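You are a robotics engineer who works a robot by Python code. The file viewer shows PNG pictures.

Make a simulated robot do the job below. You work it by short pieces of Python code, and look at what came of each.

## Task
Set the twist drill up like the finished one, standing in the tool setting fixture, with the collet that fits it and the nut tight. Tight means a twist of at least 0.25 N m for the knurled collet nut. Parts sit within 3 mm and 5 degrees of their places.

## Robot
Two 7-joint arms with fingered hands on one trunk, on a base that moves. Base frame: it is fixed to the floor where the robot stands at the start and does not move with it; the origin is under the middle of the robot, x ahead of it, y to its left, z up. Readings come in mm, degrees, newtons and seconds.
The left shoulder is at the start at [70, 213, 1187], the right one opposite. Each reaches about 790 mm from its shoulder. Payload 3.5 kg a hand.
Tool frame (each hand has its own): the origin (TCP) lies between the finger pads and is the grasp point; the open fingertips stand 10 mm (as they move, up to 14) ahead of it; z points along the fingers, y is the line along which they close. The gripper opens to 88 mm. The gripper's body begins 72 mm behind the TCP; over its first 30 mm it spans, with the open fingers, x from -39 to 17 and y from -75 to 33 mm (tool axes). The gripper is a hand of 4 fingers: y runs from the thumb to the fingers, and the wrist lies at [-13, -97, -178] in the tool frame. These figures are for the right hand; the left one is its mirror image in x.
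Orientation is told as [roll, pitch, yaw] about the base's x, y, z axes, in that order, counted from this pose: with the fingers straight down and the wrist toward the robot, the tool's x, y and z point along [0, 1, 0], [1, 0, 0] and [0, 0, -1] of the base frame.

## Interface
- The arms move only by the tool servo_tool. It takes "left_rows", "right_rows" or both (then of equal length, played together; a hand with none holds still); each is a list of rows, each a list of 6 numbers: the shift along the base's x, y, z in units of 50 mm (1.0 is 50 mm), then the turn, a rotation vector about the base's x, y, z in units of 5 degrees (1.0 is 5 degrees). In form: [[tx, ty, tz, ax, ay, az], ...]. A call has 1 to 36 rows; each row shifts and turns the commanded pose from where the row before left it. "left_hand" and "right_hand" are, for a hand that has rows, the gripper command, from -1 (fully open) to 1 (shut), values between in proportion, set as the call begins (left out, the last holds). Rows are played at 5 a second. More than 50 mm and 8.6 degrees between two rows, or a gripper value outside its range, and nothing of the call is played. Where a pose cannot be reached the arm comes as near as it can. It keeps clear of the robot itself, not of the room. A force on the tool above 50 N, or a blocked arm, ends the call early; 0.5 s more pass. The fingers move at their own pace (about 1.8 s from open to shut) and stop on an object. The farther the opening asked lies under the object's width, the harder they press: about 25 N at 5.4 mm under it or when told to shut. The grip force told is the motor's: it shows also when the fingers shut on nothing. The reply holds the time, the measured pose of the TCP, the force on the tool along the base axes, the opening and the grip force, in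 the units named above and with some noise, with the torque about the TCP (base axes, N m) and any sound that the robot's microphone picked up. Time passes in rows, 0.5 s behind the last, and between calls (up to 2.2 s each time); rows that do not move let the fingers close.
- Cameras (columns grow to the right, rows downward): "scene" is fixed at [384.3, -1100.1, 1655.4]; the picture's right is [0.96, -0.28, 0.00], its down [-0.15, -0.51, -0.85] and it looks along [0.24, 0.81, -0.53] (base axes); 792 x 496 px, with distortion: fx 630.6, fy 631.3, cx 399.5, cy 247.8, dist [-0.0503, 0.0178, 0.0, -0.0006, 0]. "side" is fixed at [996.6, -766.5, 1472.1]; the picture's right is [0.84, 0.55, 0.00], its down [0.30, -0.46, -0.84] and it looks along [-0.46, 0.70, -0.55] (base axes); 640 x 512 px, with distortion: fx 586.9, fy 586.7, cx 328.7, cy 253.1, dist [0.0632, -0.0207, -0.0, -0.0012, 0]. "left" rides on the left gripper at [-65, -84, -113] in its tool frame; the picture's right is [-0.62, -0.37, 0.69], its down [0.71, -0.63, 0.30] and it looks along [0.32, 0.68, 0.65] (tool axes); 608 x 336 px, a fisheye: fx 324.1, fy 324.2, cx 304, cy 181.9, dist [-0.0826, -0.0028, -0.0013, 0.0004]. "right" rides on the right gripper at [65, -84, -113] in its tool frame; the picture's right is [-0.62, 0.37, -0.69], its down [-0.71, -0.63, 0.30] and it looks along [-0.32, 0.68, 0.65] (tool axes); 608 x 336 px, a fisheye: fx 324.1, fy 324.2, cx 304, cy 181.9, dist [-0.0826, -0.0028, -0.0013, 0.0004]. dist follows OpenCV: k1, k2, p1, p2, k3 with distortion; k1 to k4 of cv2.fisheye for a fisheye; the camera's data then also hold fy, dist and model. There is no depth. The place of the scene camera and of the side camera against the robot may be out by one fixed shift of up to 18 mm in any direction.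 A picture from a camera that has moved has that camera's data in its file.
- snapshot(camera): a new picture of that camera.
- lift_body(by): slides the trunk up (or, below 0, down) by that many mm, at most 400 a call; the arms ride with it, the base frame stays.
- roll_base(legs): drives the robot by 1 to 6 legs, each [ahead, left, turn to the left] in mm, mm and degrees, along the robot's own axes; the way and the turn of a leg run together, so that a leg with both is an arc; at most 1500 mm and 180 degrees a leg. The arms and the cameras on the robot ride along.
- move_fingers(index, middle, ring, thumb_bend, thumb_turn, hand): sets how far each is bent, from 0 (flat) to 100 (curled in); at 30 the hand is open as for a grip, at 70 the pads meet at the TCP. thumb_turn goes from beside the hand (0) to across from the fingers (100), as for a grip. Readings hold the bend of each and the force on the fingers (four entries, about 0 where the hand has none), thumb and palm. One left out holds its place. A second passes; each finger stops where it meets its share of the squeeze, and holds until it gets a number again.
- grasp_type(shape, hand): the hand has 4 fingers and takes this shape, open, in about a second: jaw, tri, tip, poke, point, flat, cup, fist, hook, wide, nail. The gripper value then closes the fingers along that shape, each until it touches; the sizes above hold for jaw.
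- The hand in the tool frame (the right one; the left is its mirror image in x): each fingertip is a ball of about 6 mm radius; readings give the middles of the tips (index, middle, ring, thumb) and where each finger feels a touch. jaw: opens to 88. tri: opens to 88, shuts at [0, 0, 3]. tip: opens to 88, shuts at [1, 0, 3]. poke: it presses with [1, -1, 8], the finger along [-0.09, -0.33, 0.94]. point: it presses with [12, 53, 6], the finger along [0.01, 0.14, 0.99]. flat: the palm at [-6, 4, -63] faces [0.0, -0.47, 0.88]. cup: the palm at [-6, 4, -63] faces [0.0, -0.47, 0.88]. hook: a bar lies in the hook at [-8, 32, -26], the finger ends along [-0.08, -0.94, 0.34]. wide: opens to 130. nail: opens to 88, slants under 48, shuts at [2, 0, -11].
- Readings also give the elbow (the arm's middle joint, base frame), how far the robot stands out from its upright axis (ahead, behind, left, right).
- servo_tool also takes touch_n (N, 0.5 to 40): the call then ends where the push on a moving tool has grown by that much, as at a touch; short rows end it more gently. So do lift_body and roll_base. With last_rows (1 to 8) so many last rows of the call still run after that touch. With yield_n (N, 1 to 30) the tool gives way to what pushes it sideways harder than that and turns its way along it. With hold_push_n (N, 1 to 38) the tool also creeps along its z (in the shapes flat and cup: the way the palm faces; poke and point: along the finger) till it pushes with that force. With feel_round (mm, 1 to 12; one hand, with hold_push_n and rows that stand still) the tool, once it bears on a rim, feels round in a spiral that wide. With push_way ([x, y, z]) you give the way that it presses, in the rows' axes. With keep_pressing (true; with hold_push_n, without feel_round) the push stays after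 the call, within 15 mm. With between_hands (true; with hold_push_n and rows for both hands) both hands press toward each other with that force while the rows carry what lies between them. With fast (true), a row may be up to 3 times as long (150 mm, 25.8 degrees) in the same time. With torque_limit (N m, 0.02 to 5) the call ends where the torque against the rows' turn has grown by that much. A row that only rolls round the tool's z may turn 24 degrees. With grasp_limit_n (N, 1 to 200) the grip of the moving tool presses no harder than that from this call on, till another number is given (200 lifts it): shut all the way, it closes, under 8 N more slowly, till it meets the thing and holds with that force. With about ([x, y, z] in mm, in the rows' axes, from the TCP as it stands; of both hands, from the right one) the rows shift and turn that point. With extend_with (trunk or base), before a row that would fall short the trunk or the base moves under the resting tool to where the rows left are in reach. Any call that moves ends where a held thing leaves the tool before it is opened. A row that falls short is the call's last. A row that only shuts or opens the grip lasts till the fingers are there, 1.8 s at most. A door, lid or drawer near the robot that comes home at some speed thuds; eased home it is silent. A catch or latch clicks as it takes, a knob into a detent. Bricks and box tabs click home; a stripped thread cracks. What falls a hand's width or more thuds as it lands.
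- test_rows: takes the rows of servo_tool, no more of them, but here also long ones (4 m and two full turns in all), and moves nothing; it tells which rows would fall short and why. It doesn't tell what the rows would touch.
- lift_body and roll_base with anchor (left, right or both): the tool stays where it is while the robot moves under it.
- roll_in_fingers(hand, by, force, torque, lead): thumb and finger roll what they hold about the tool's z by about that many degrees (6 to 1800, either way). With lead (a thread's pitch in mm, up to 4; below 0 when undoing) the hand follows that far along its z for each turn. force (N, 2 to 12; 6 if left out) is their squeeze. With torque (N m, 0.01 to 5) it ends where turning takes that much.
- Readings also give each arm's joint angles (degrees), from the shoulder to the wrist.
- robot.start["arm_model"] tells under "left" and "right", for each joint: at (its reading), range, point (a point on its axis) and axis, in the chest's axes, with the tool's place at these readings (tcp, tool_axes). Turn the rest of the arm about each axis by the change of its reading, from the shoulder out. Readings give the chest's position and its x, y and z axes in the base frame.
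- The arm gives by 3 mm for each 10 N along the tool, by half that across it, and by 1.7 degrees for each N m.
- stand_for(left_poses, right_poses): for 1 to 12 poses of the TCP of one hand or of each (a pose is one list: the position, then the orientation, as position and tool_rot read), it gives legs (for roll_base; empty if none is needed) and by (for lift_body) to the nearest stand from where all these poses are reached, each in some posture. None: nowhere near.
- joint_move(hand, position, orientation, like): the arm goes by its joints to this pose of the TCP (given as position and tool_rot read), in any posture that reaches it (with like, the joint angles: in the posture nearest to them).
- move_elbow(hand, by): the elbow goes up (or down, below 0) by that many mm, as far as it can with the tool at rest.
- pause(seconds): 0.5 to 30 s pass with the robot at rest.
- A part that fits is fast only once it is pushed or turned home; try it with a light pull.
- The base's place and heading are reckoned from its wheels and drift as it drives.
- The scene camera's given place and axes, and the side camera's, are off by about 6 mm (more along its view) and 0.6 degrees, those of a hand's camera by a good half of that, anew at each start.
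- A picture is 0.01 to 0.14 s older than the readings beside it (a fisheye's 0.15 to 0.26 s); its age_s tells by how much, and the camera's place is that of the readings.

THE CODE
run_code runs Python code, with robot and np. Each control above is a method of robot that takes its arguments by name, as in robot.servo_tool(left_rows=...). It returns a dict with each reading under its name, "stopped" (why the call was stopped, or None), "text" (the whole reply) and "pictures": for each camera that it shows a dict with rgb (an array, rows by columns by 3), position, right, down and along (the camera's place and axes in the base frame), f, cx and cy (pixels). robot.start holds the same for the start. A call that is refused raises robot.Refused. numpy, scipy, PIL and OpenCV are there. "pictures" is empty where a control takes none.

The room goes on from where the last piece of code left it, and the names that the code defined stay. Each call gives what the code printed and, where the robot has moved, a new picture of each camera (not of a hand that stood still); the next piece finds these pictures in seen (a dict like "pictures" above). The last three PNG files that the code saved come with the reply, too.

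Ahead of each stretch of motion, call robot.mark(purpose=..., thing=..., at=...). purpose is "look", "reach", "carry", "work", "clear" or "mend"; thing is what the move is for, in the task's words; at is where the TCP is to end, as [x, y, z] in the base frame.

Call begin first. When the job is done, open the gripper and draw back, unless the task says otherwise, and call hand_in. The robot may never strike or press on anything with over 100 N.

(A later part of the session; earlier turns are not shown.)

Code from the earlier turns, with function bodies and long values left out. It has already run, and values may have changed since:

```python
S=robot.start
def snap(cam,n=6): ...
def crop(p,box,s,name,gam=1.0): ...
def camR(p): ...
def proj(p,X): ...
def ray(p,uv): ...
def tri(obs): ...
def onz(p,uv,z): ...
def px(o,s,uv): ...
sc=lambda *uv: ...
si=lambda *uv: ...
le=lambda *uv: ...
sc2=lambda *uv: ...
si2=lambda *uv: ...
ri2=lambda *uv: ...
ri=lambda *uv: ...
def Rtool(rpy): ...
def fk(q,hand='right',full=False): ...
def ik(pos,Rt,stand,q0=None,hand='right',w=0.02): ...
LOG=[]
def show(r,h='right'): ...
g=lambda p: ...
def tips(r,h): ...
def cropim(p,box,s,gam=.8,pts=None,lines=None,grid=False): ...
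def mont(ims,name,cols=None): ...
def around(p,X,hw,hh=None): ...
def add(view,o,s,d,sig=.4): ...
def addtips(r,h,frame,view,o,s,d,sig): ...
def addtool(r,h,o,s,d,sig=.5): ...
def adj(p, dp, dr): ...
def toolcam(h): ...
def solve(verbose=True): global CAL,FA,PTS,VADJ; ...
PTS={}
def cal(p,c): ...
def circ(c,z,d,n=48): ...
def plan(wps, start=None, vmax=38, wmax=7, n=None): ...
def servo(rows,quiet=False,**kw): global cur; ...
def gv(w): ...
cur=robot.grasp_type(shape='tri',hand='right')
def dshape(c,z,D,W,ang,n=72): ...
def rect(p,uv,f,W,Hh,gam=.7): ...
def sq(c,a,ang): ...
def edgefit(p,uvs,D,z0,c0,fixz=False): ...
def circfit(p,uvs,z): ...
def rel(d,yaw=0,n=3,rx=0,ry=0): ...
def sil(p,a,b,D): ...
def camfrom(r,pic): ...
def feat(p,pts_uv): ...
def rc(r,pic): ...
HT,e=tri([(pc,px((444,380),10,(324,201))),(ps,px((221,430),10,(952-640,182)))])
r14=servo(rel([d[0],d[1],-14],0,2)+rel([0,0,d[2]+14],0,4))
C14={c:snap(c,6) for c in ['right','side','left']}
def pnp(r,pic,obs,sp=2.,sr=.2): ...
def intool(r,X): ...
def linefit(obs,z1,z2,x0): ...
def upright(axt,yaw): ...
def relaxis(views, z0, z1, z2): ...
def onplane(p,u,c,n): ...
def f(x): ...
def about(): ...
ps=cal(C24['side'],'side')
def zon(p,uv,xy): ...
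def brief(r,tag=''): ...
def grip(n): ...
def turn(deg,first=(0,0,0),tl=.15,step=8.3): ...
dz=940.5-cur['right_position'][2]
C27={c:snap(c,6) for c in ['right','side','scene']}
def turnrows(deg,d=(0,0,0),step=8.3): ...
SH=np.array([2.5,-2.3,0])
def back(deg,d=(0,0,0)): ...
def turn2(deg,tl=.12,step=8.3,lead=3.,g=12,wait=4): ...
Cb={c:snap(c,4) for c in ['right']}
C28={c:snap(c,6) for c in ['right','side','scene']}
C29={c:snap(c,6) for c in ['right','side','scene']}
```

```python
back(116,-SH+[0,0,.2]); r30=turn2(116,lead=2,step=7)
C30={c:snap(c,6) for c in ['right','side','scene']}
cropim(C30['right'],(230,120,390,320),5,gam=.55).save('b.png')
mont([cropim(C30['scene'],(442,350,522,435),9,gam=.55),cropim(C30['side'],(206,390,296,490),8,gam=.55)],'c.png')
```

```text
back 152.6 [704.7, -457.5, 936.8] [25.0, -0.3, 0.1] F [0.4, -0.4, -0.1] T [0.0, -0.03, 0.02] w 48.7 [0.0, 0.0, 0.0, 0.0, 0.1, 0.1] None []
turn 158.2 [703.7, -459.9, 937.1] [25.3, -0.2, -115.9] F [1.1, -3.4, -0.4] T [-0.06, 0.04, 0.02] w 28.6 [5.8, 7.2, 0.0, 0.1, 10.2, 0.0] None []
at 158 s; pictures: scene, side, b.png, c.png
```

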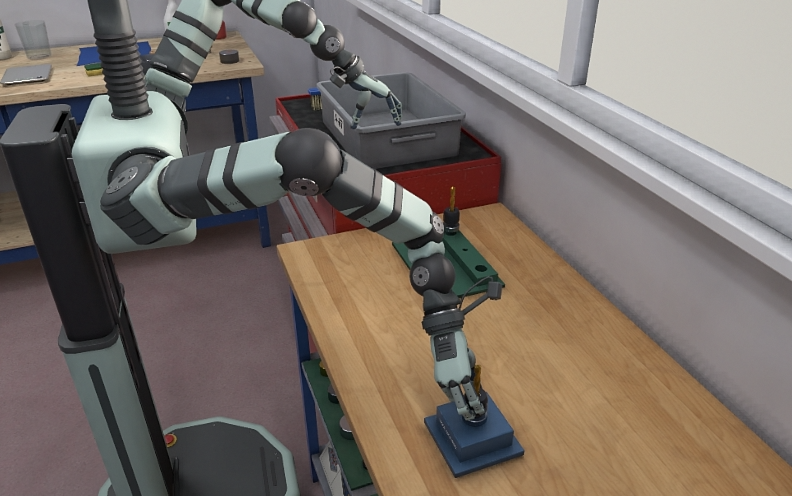

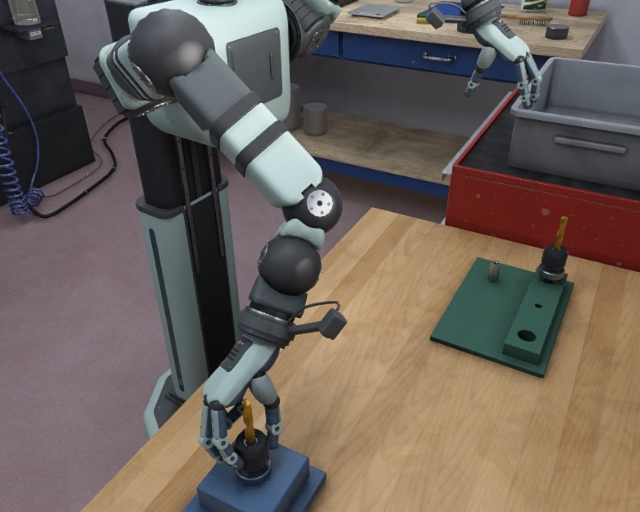

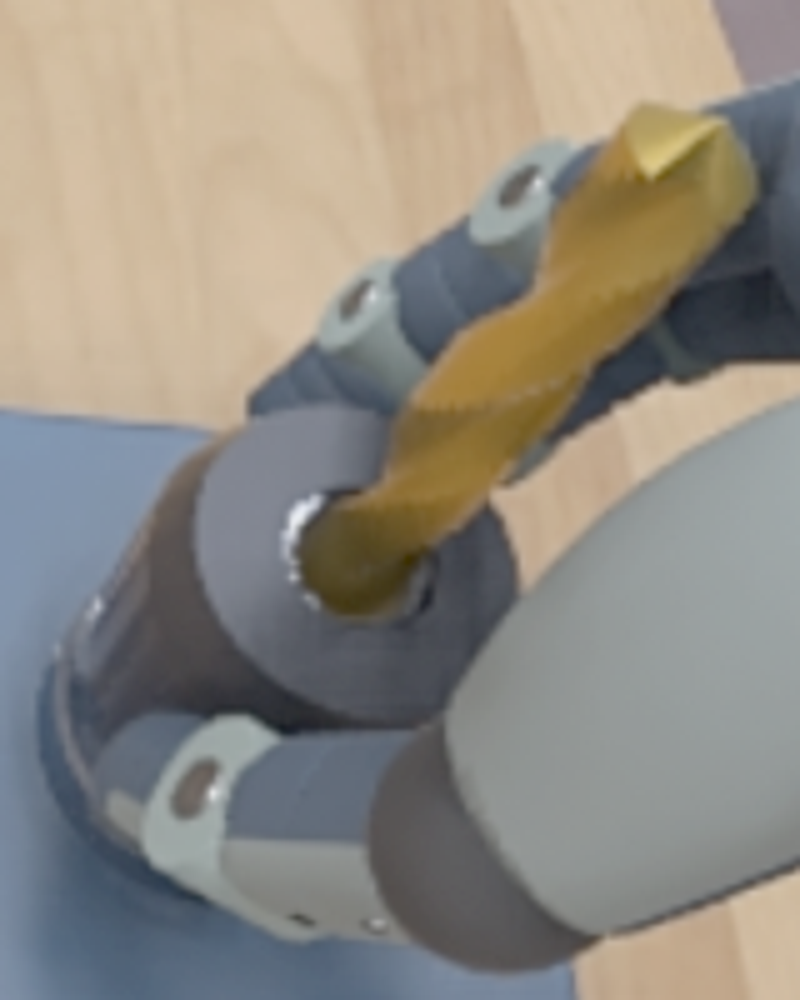

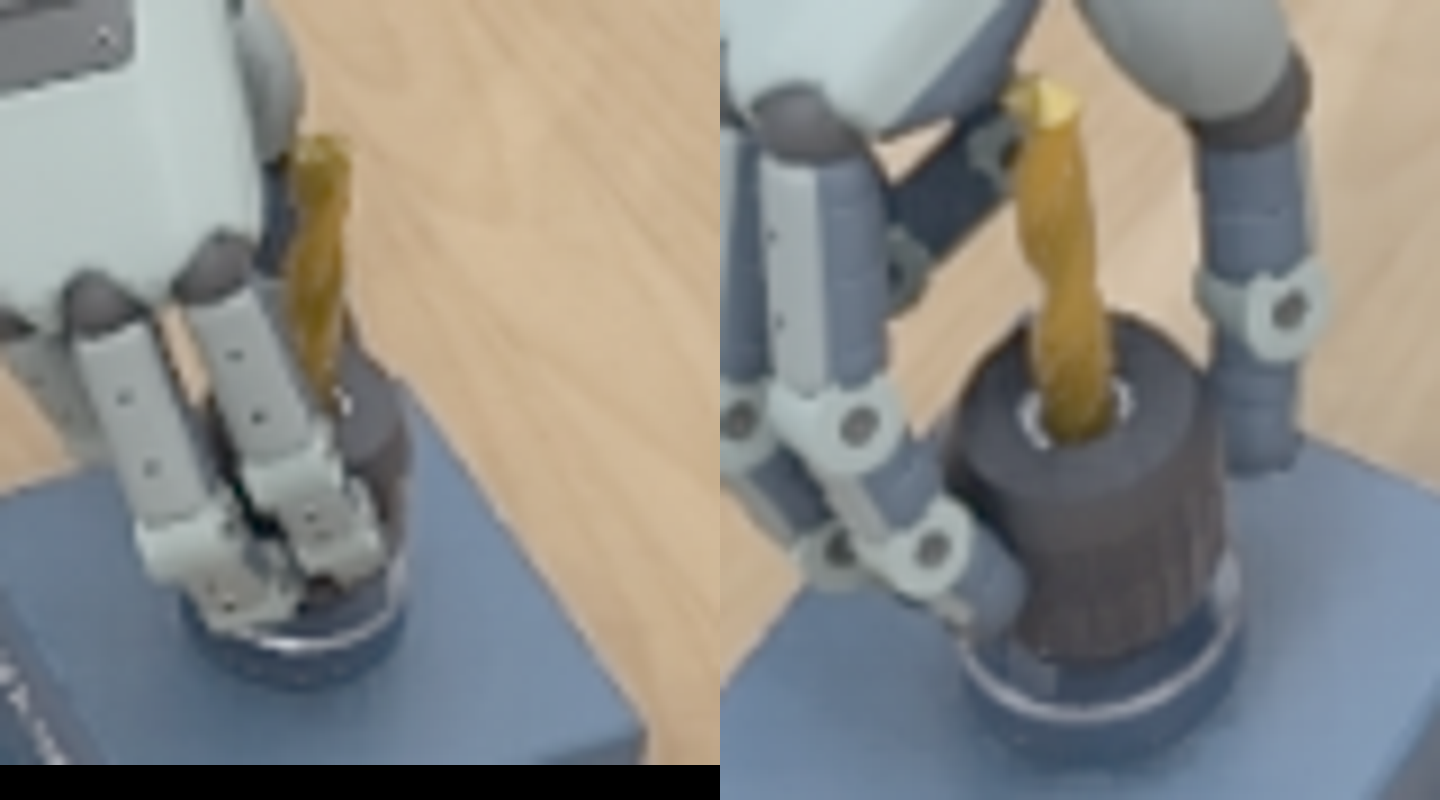

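```python
back(116,-SH+[0,0,.4]); r31=turn2(116,lead=2,step=6,g=14)
print(r31['text'][r31['text'].find('right_position'):])
C31={c:snap(c,6) for c in ['right','side','scene']}
cropim(C31['right'],(230,120,390,320),5,gam=.55).save('b.png')
mont([cropim(C31['scene'],(442,350,522,435),9,gam=.55),cropim(C31['side'],(206,390,296,490),8,gam=.55)],'c.png')
```

```text
back 163.3 [703.3, -455.5, 936.2] [25.0, 0.0, 0.1] F [-0.8, -0.8, 0.2] T [0.01, 0.02, 0.01] w 49.4 [0.0, 0.1, 0.1, 0.0, 0.0, 0.0] None []
turn 170.3 [706.7, -459.2, 936.7] [25.6, -0.7, -115.9] F [6.6, -5.7, 0.8] T [-0.02, 0.01, 0.03] w 27.1 [6.4, 8.9, 0.1, 0.0, 12.7, 0.0] None []
right_position: [706.7, -459.2, 936.7]
right_tool_rot: [25.6, -0.7, -115.9]
right_force: [6.6, -5.7, 0.8]
right_ft_torque: [-0.02, 0.01, 0.03]
right_width: 27.1
right_grip_force: 14.1
right_shape: tri
right_bend: [59.0, 55.0, 100.0, 57.0, 100.0]
right_finger forces: [6.4, 8.9, 0.1, 0.0, 12.7, 0.0]
right_fingertips: [[7.6, 18.0, 3.5], [-7.1, 21.9, 3.9], [-21.7, -2.6, -54.7], [1.0, -20.9, 2.5]]
right_touch: [[5.6, 14.9, 1.9], [-7.4, 19.7, 3.1], -, [-1.1, -17.6, 2.8]]
right_joint angles: [119.3, 29.7, 14.5, 82.0, 64.0, 1.0, 77.8]
right_elbow: [491.5, -299.4, 1291.9]
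right joints allow a turn about the tool's z of: [160.0, -200.0]
trunk travel left (down, up): [-750.0, 90.0]
robot x, y, heading: [179.1, 51.4, 0.1]
stands out: [594.0, 265.0, 378.0, 556.0]
chest position: [185.9, 50.9, 1187.0]
chest axes: [[1.0, 0.0016, -0.0052], [-0.0016, 1.0, 0.002], [0.0052, -0.002, 1.0]]
at 170 s; pictures: scene, side, b.png, c.png
```

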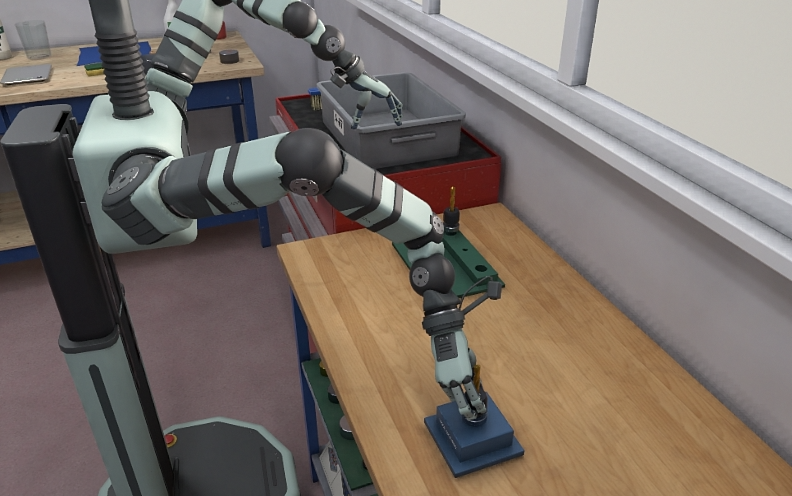

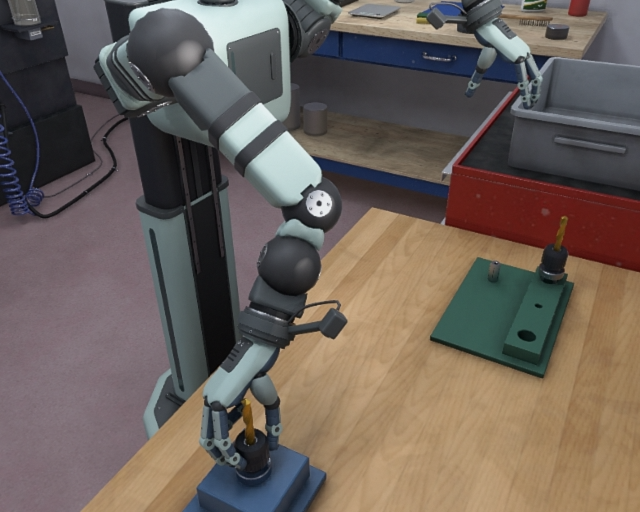

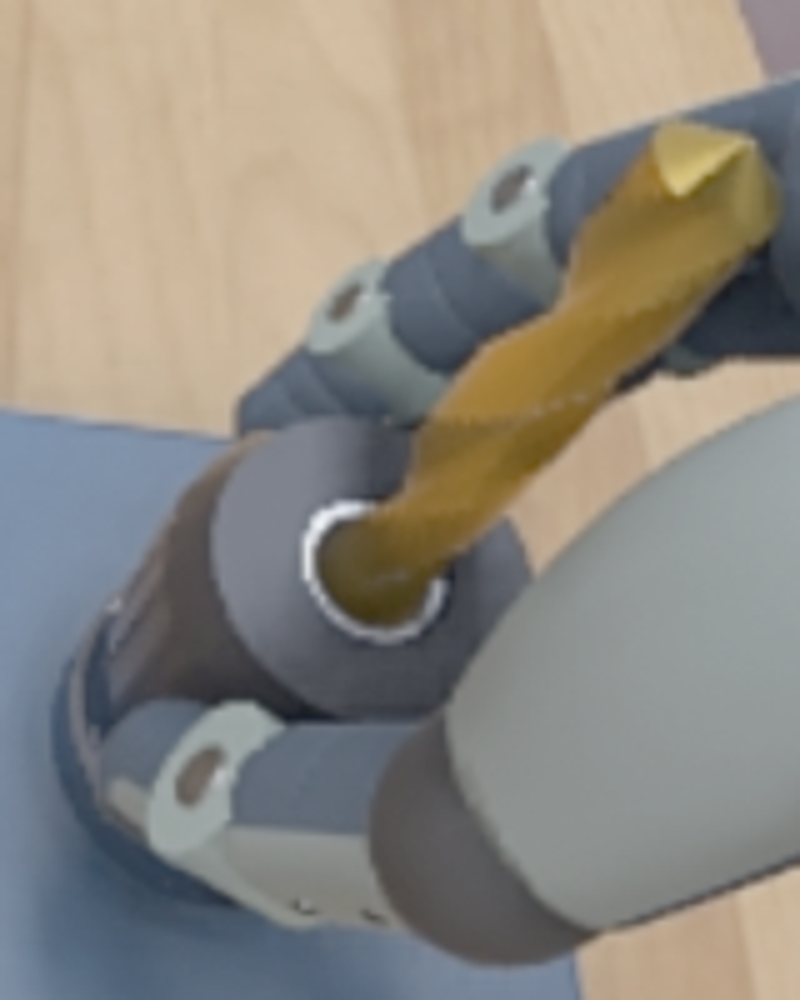

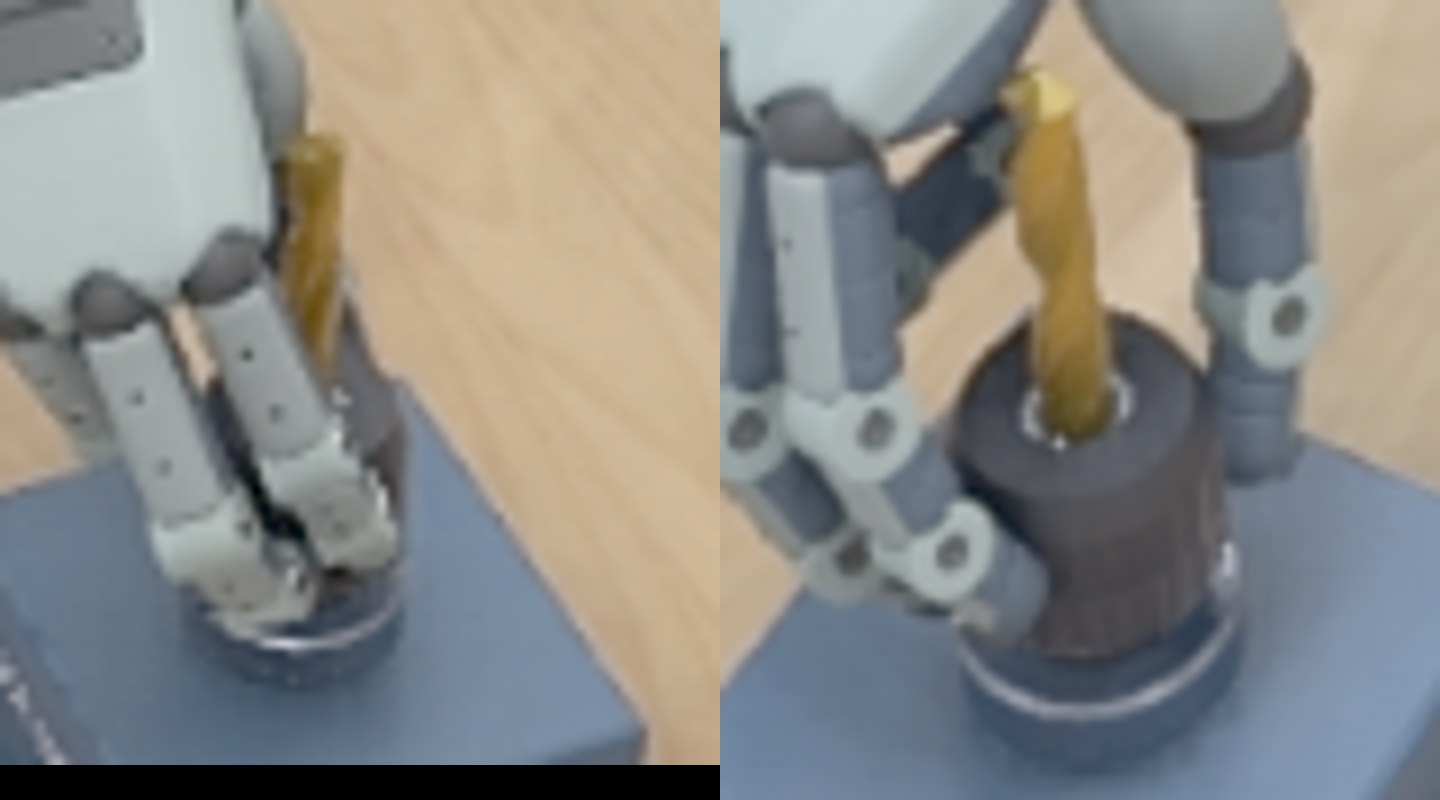

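```python
r32=back(116,-SH+[.5,-.7,.2])
C32={c:snap(c,6) for c in ['right','side','scene']}
mont([cropim(Cb['right'],(180,120,390,330),3,gam=.55),cropim(C32['right'],(180,120,390,330),3,gam=.55)],'a.png')
cropim(C32['right'],(180,120,390,330),6,gam=.55).save('b.png')
```

```text
back 176.7 [704.1, -455.8, 936.5] [25.3, 0.0, 0.0] F [-0.4, -0.4, 0.7] T [0.02, 0.02, 0.0] w 48.0 [0.1, 0.0, 0.0, 0.0, 0.0, 0.0] None []
at 177 s; pictures: scene, right, side, a.png, b.png
```

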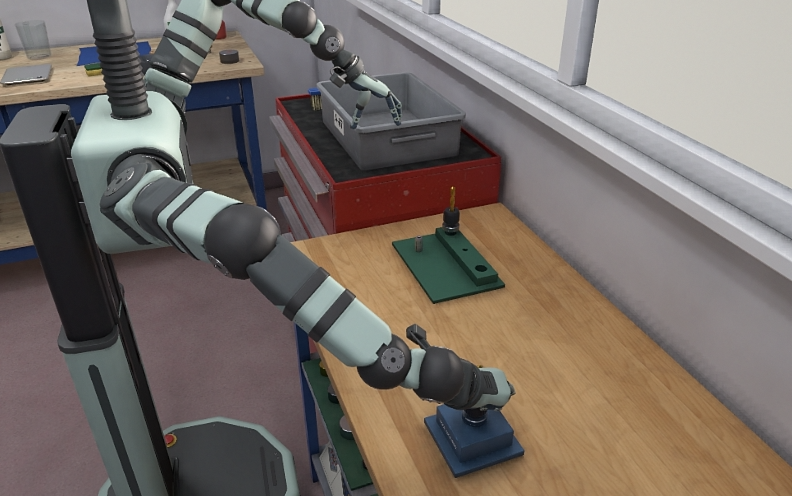

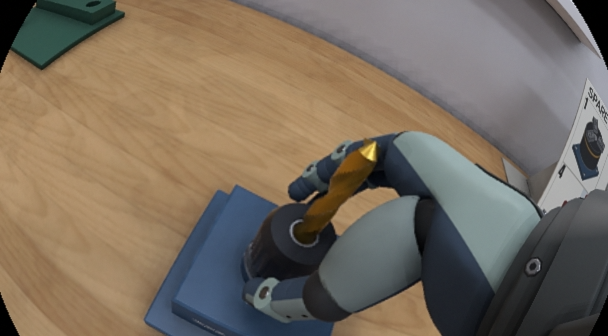

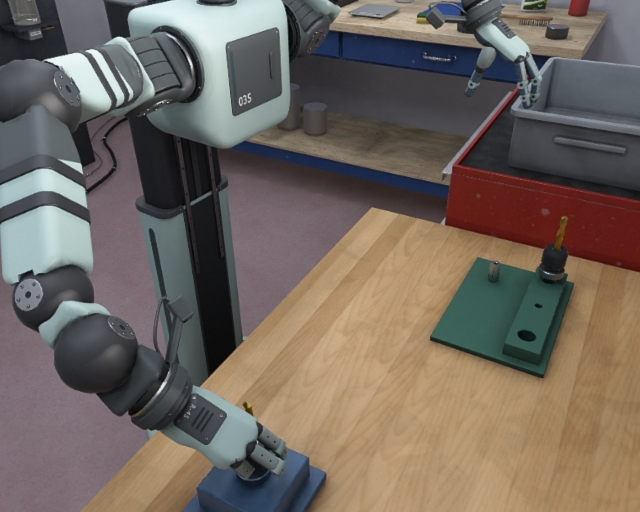

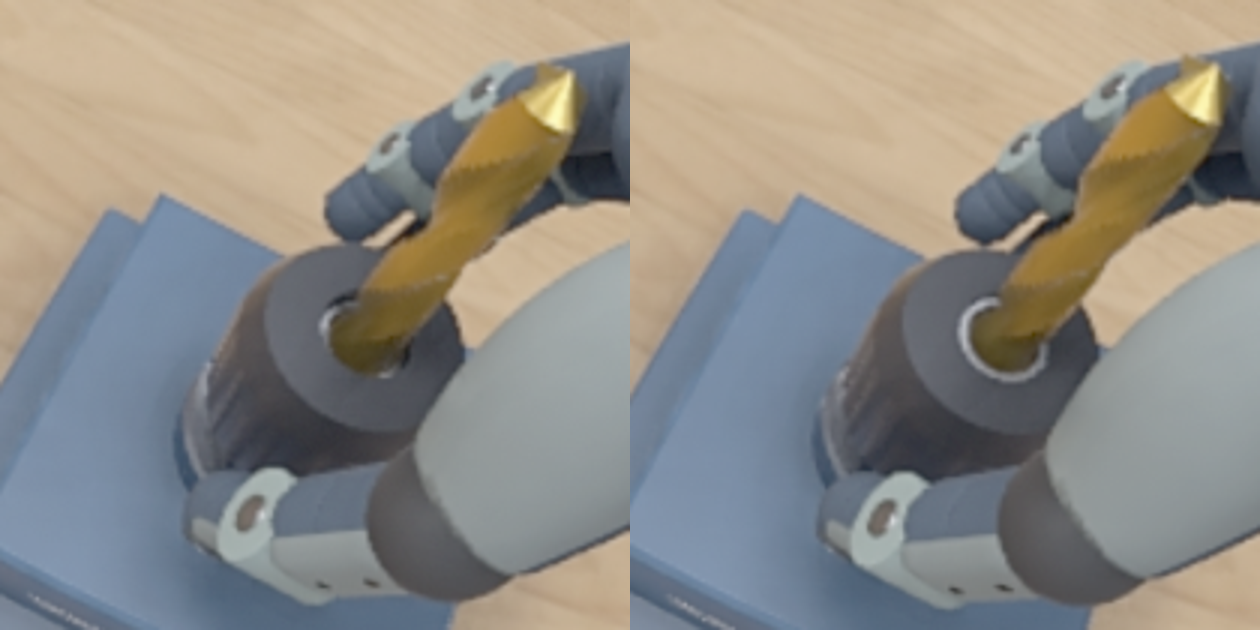

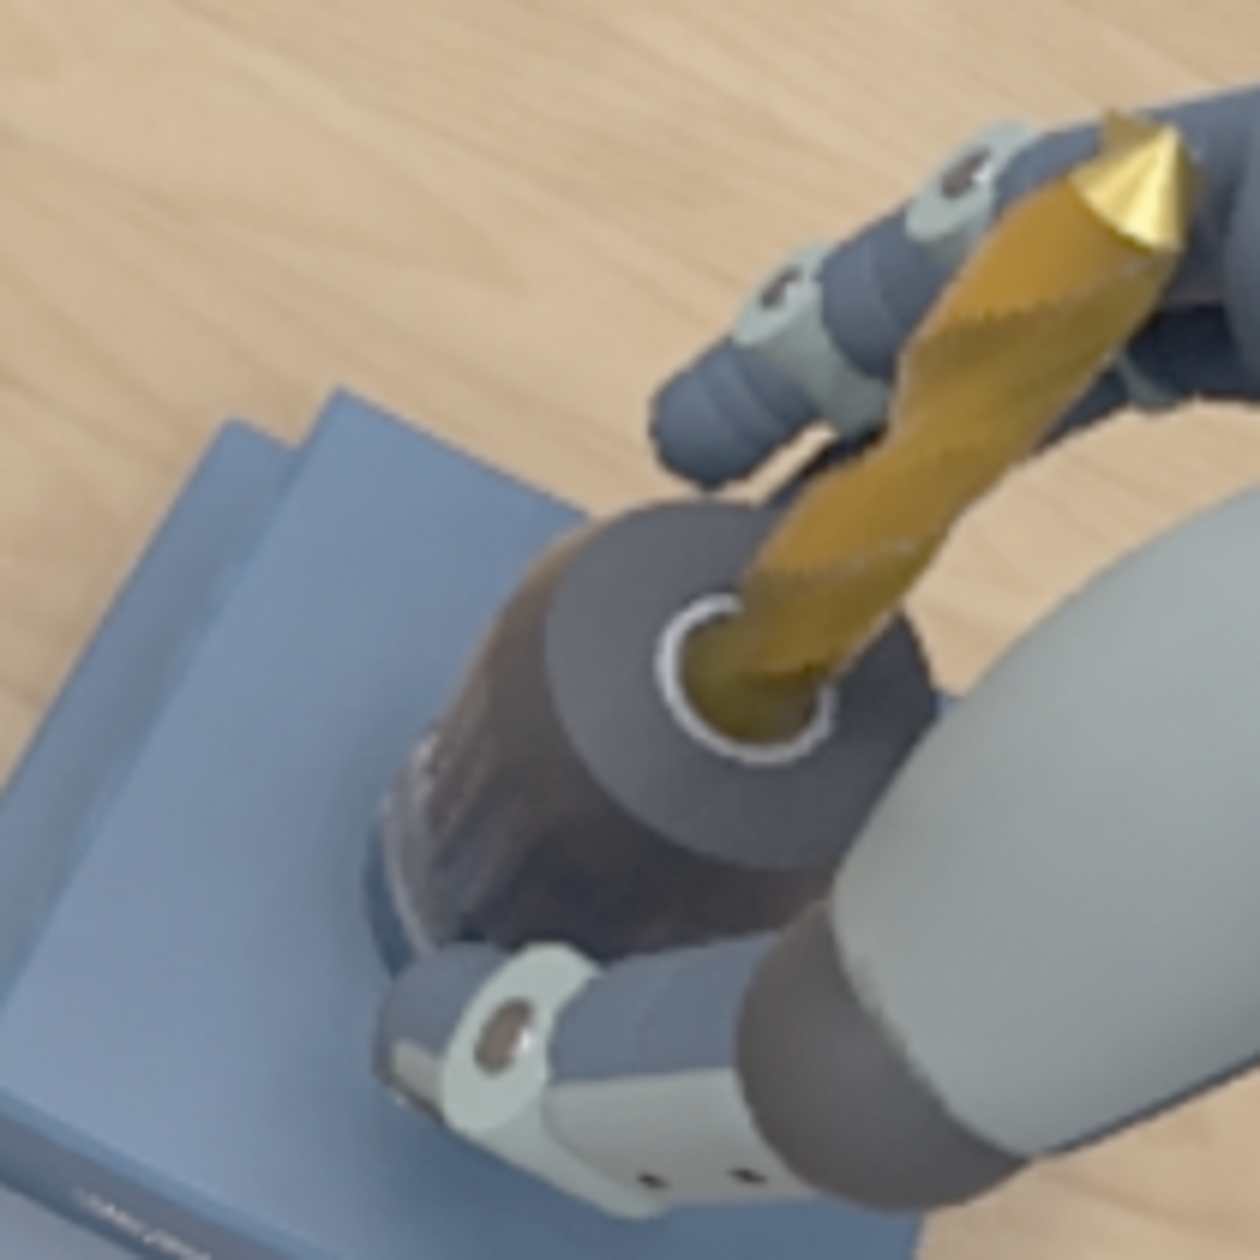

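```python
obs=[(PTS['F4'],px((180,120),6,(338,387))),(np.r_[HT[:2],950.3],px((180,120),6,(747,678))),(np.r_[HT[:2],1011],px((180,120),6,(1172,128)))]
q=pnp(r32,C32['right'],obs,sp=4); print(q['right_position'],intool(q,np.r_[HT[:2],950.3]))
d=np.r_[HT[:2],0]-(q['right_position']+np.array(about())); d[2]=0; print(d)
d=np.clip(d,-3.5,3.5)
SH=np.array([2.0,-1.0,0])
rows=[list(d/100)+[0,0,0]]*2+[[0]*6]*3+turnrows(-116,SH+[0,0,-.5],6)
r33=servo(rows,about=about(),torque_limit=.12,right_hand=1,grasp_limit_n=14,quiet=True); brief(r33)
C33={c:snap(c,6) for c in ['right','side','scene']}
cropim(C33['right'],(230,120,390,320),5,gam=.55).save('b.png')
mont([cropim(C33['scene'],(442,350,522,435),9,gam=.55),cropim(C33['side'],(206,390,296,490),8,gam=.55)],'c.png')
```

```text
pnp [-0.94 -0.33 -1.18  0.16 -0.03  0.09] [-0.8 -0.3  0.4 -0.4  0.   0.4]
[ 703.16 -456.13  935.32] [  3.3   -1.4  -15.02]
[-0.41 -3.93  0.  ]
 182.2 [704.8, -460.7, 937.0] [25.1, -0.2, -116.2] F [2.0, 1.2, -0.9] T [0.04, -0.02, 0.03] w 29.7 [3.6, 5.1, 0.0, 0.0, 8.7, 0.0] None []
at 182 s; pictures: scene, right, side, b.png, c.png
```

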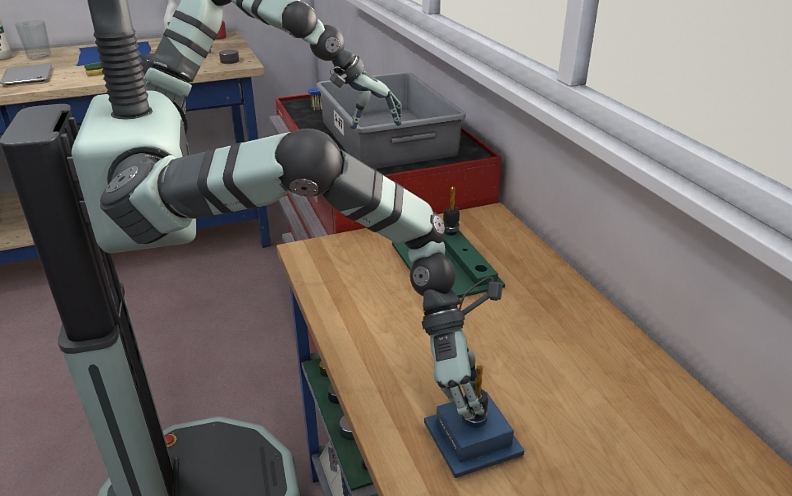

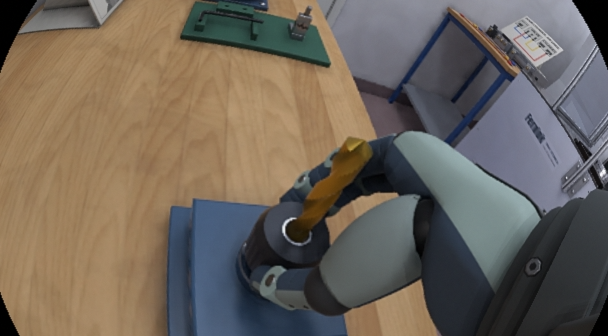

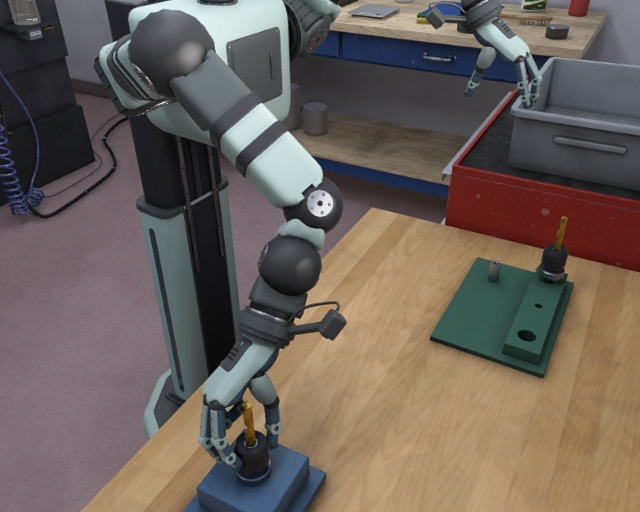

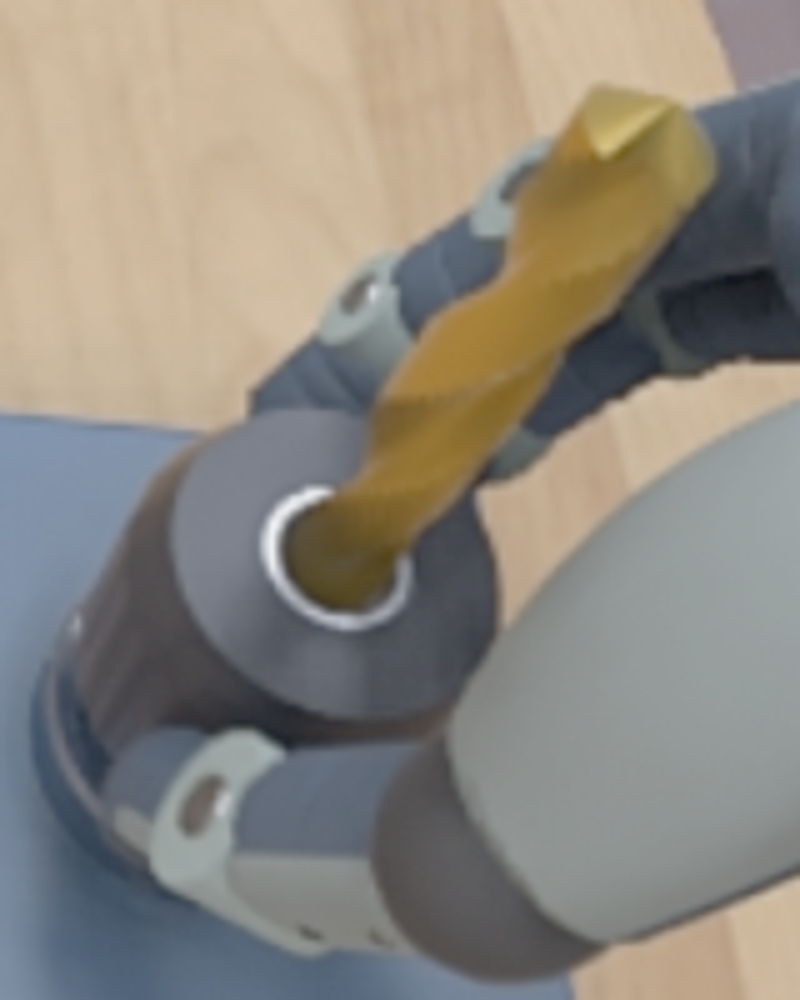

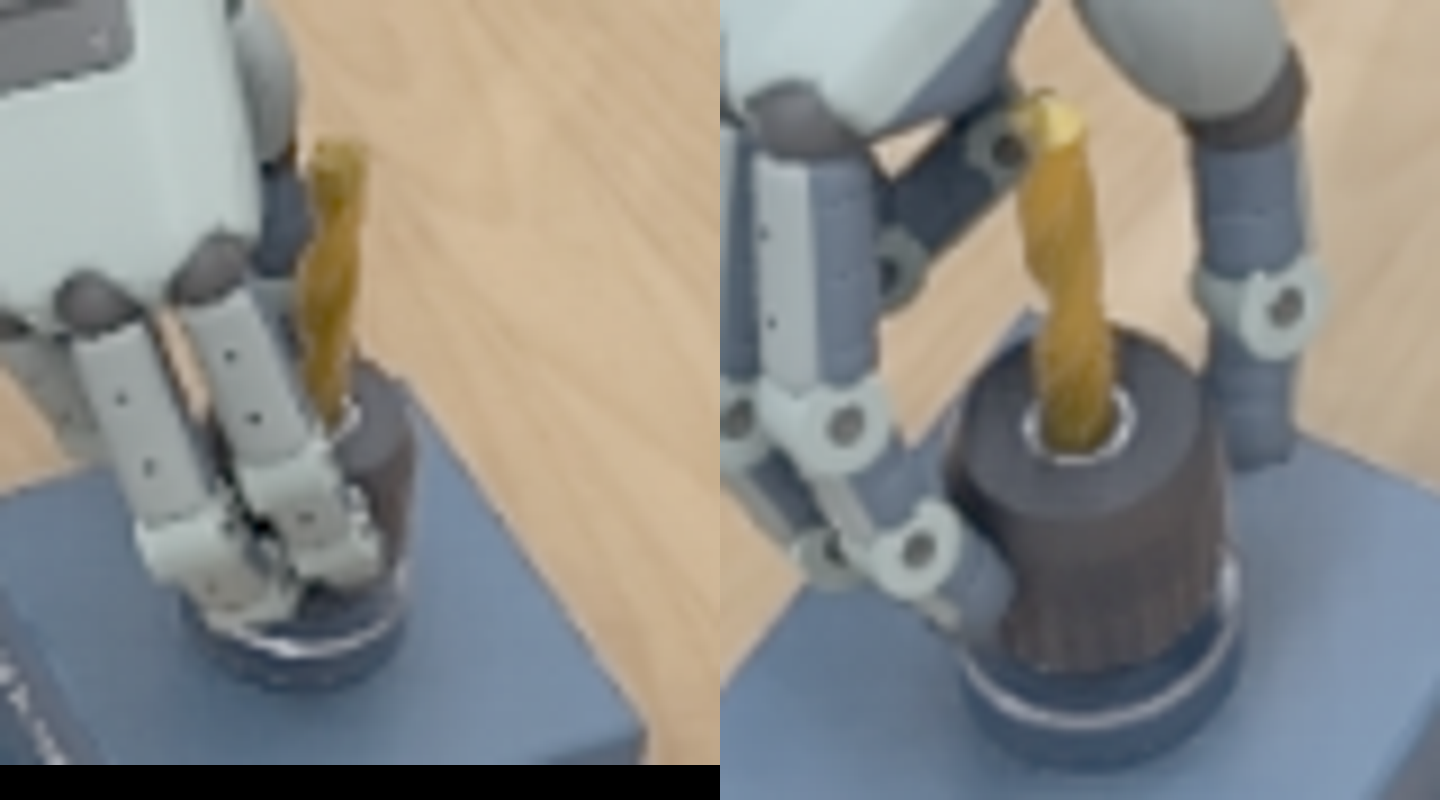

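```python
ks=set()
for r in LOG:
    for k in r:
        if k not in S: ks.add(k)
print(ks)
print([l for r in LOG for l in r['text'].split('\n') if any(w in l.lower() for w in('sound','click','crack','heard','thud'))])
F_={c:snap(c,12) for c in ['side','scene']}
ps=cal(F_['side'],'side'); f=PTS['fin_nut']; h=HT
mont([cropim(ps,(222,425,284,492),11,gam=.5,lines=[circ(h,949.6,32),circ(h,949.6,14.7),circ(h,911.7,39),circ(h,899.6,39)]),cropim(ps,(530,235,578,290),14,gam=.5,lines=[circ(f,944,32),circ(f,944,14.7),circ(f,904.7,39),circ(f,892.6,39)])],'a.png')
q=dict(r14); q['right_position']=np.array([873.9,30.17,937.77]); q['right_tool_rot']=np.array(r14['right_tool_rot'])+[-.24,-.11,.12]
cropim(rc(q,C14['right']),(125,55,245,175),9,gam=.5,lines=[circ(f,944,32),circ(f,904.7,39)]).save('b.png')
cropim(C33['right'],(225,190,345,310),9,gam=.5).save('c.png')
```

```text
{'right_touch', 'right_mean force', 'left_mean force', 'stopped in row 14 (right hand)', "right joints allow a turn about the tool's z of", 'stopped in row 20 (right hand)'}
[]
at 182 s; pictures: a.png, b.png, c.png
```

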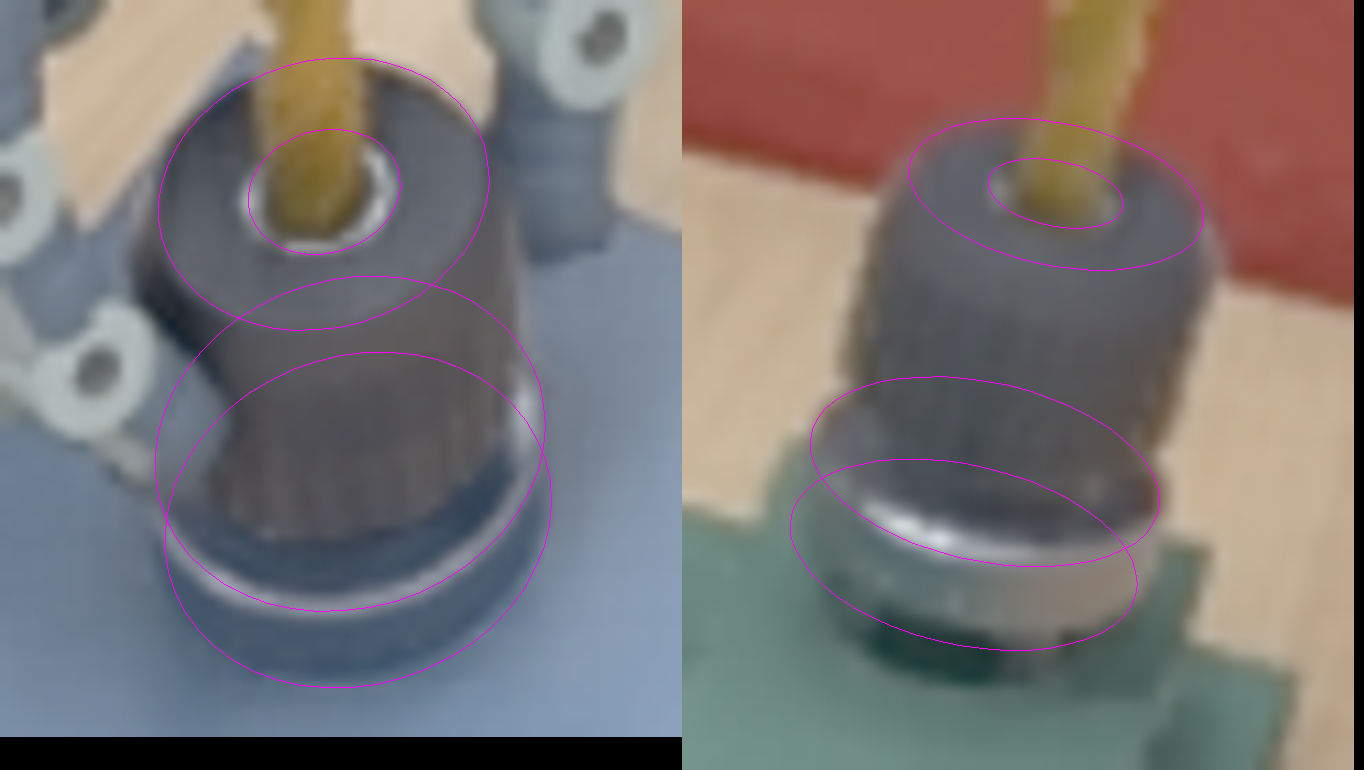

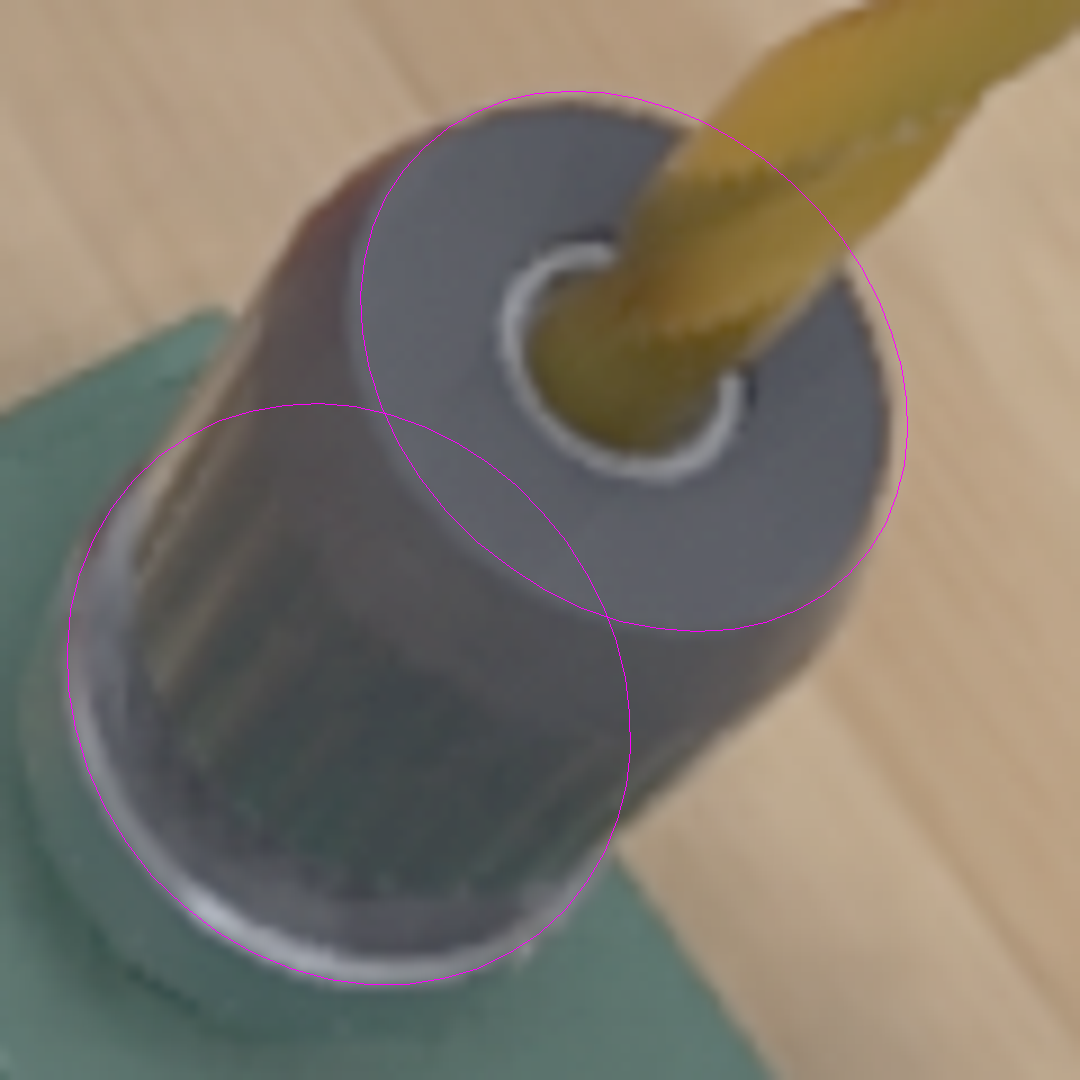

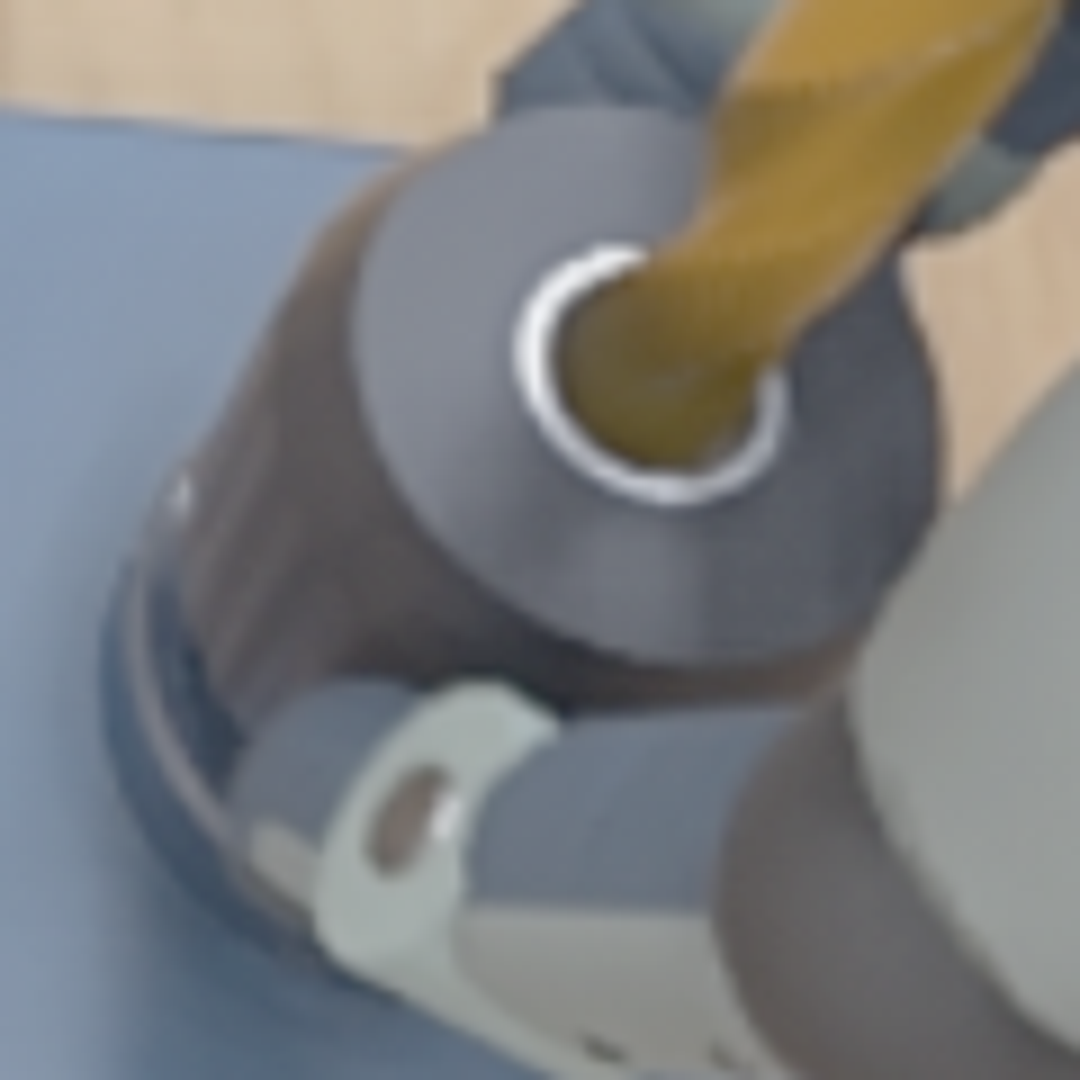

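```python
back(116,-SH+[0,0,-.3]); r34=turn2(116,lead=2,step=6,g=14,wait=5)
C34={c:snap(c,6) for c in ['right','side','scene']}
cropim(C34['right'],(225,190,345,310),9,gam=.5).save('b.png')
mont([cropim(C34['scene'],(442,350,522,435),9,gam=.55),cropim(C34['side'],(206,390,296,490),8,gam=.55)],'c.png')
```

```text
back 187.6 [703.7, -460.0, 935.6] [25.4, -0.1, 0.0] F [0.4, 0.2, 0.8] T [-0.02, 0.01, 0.01] w 48.9 [0.1, 0.1, 0.1, 0.0, 0.1, 0.0] None []
turn 193.8 [704.0, -462.9, 936.2] [25.1, 0.0, -115.9] F [-1.8, -0.2, -0.6] T [0.01, 0.02, 0.02] w 28.5 [5.3, 7.7, 0.1, 0.0, 12.2, 0.0] None []
at 194 s; pictures: scene, side, b.png, c.png
```

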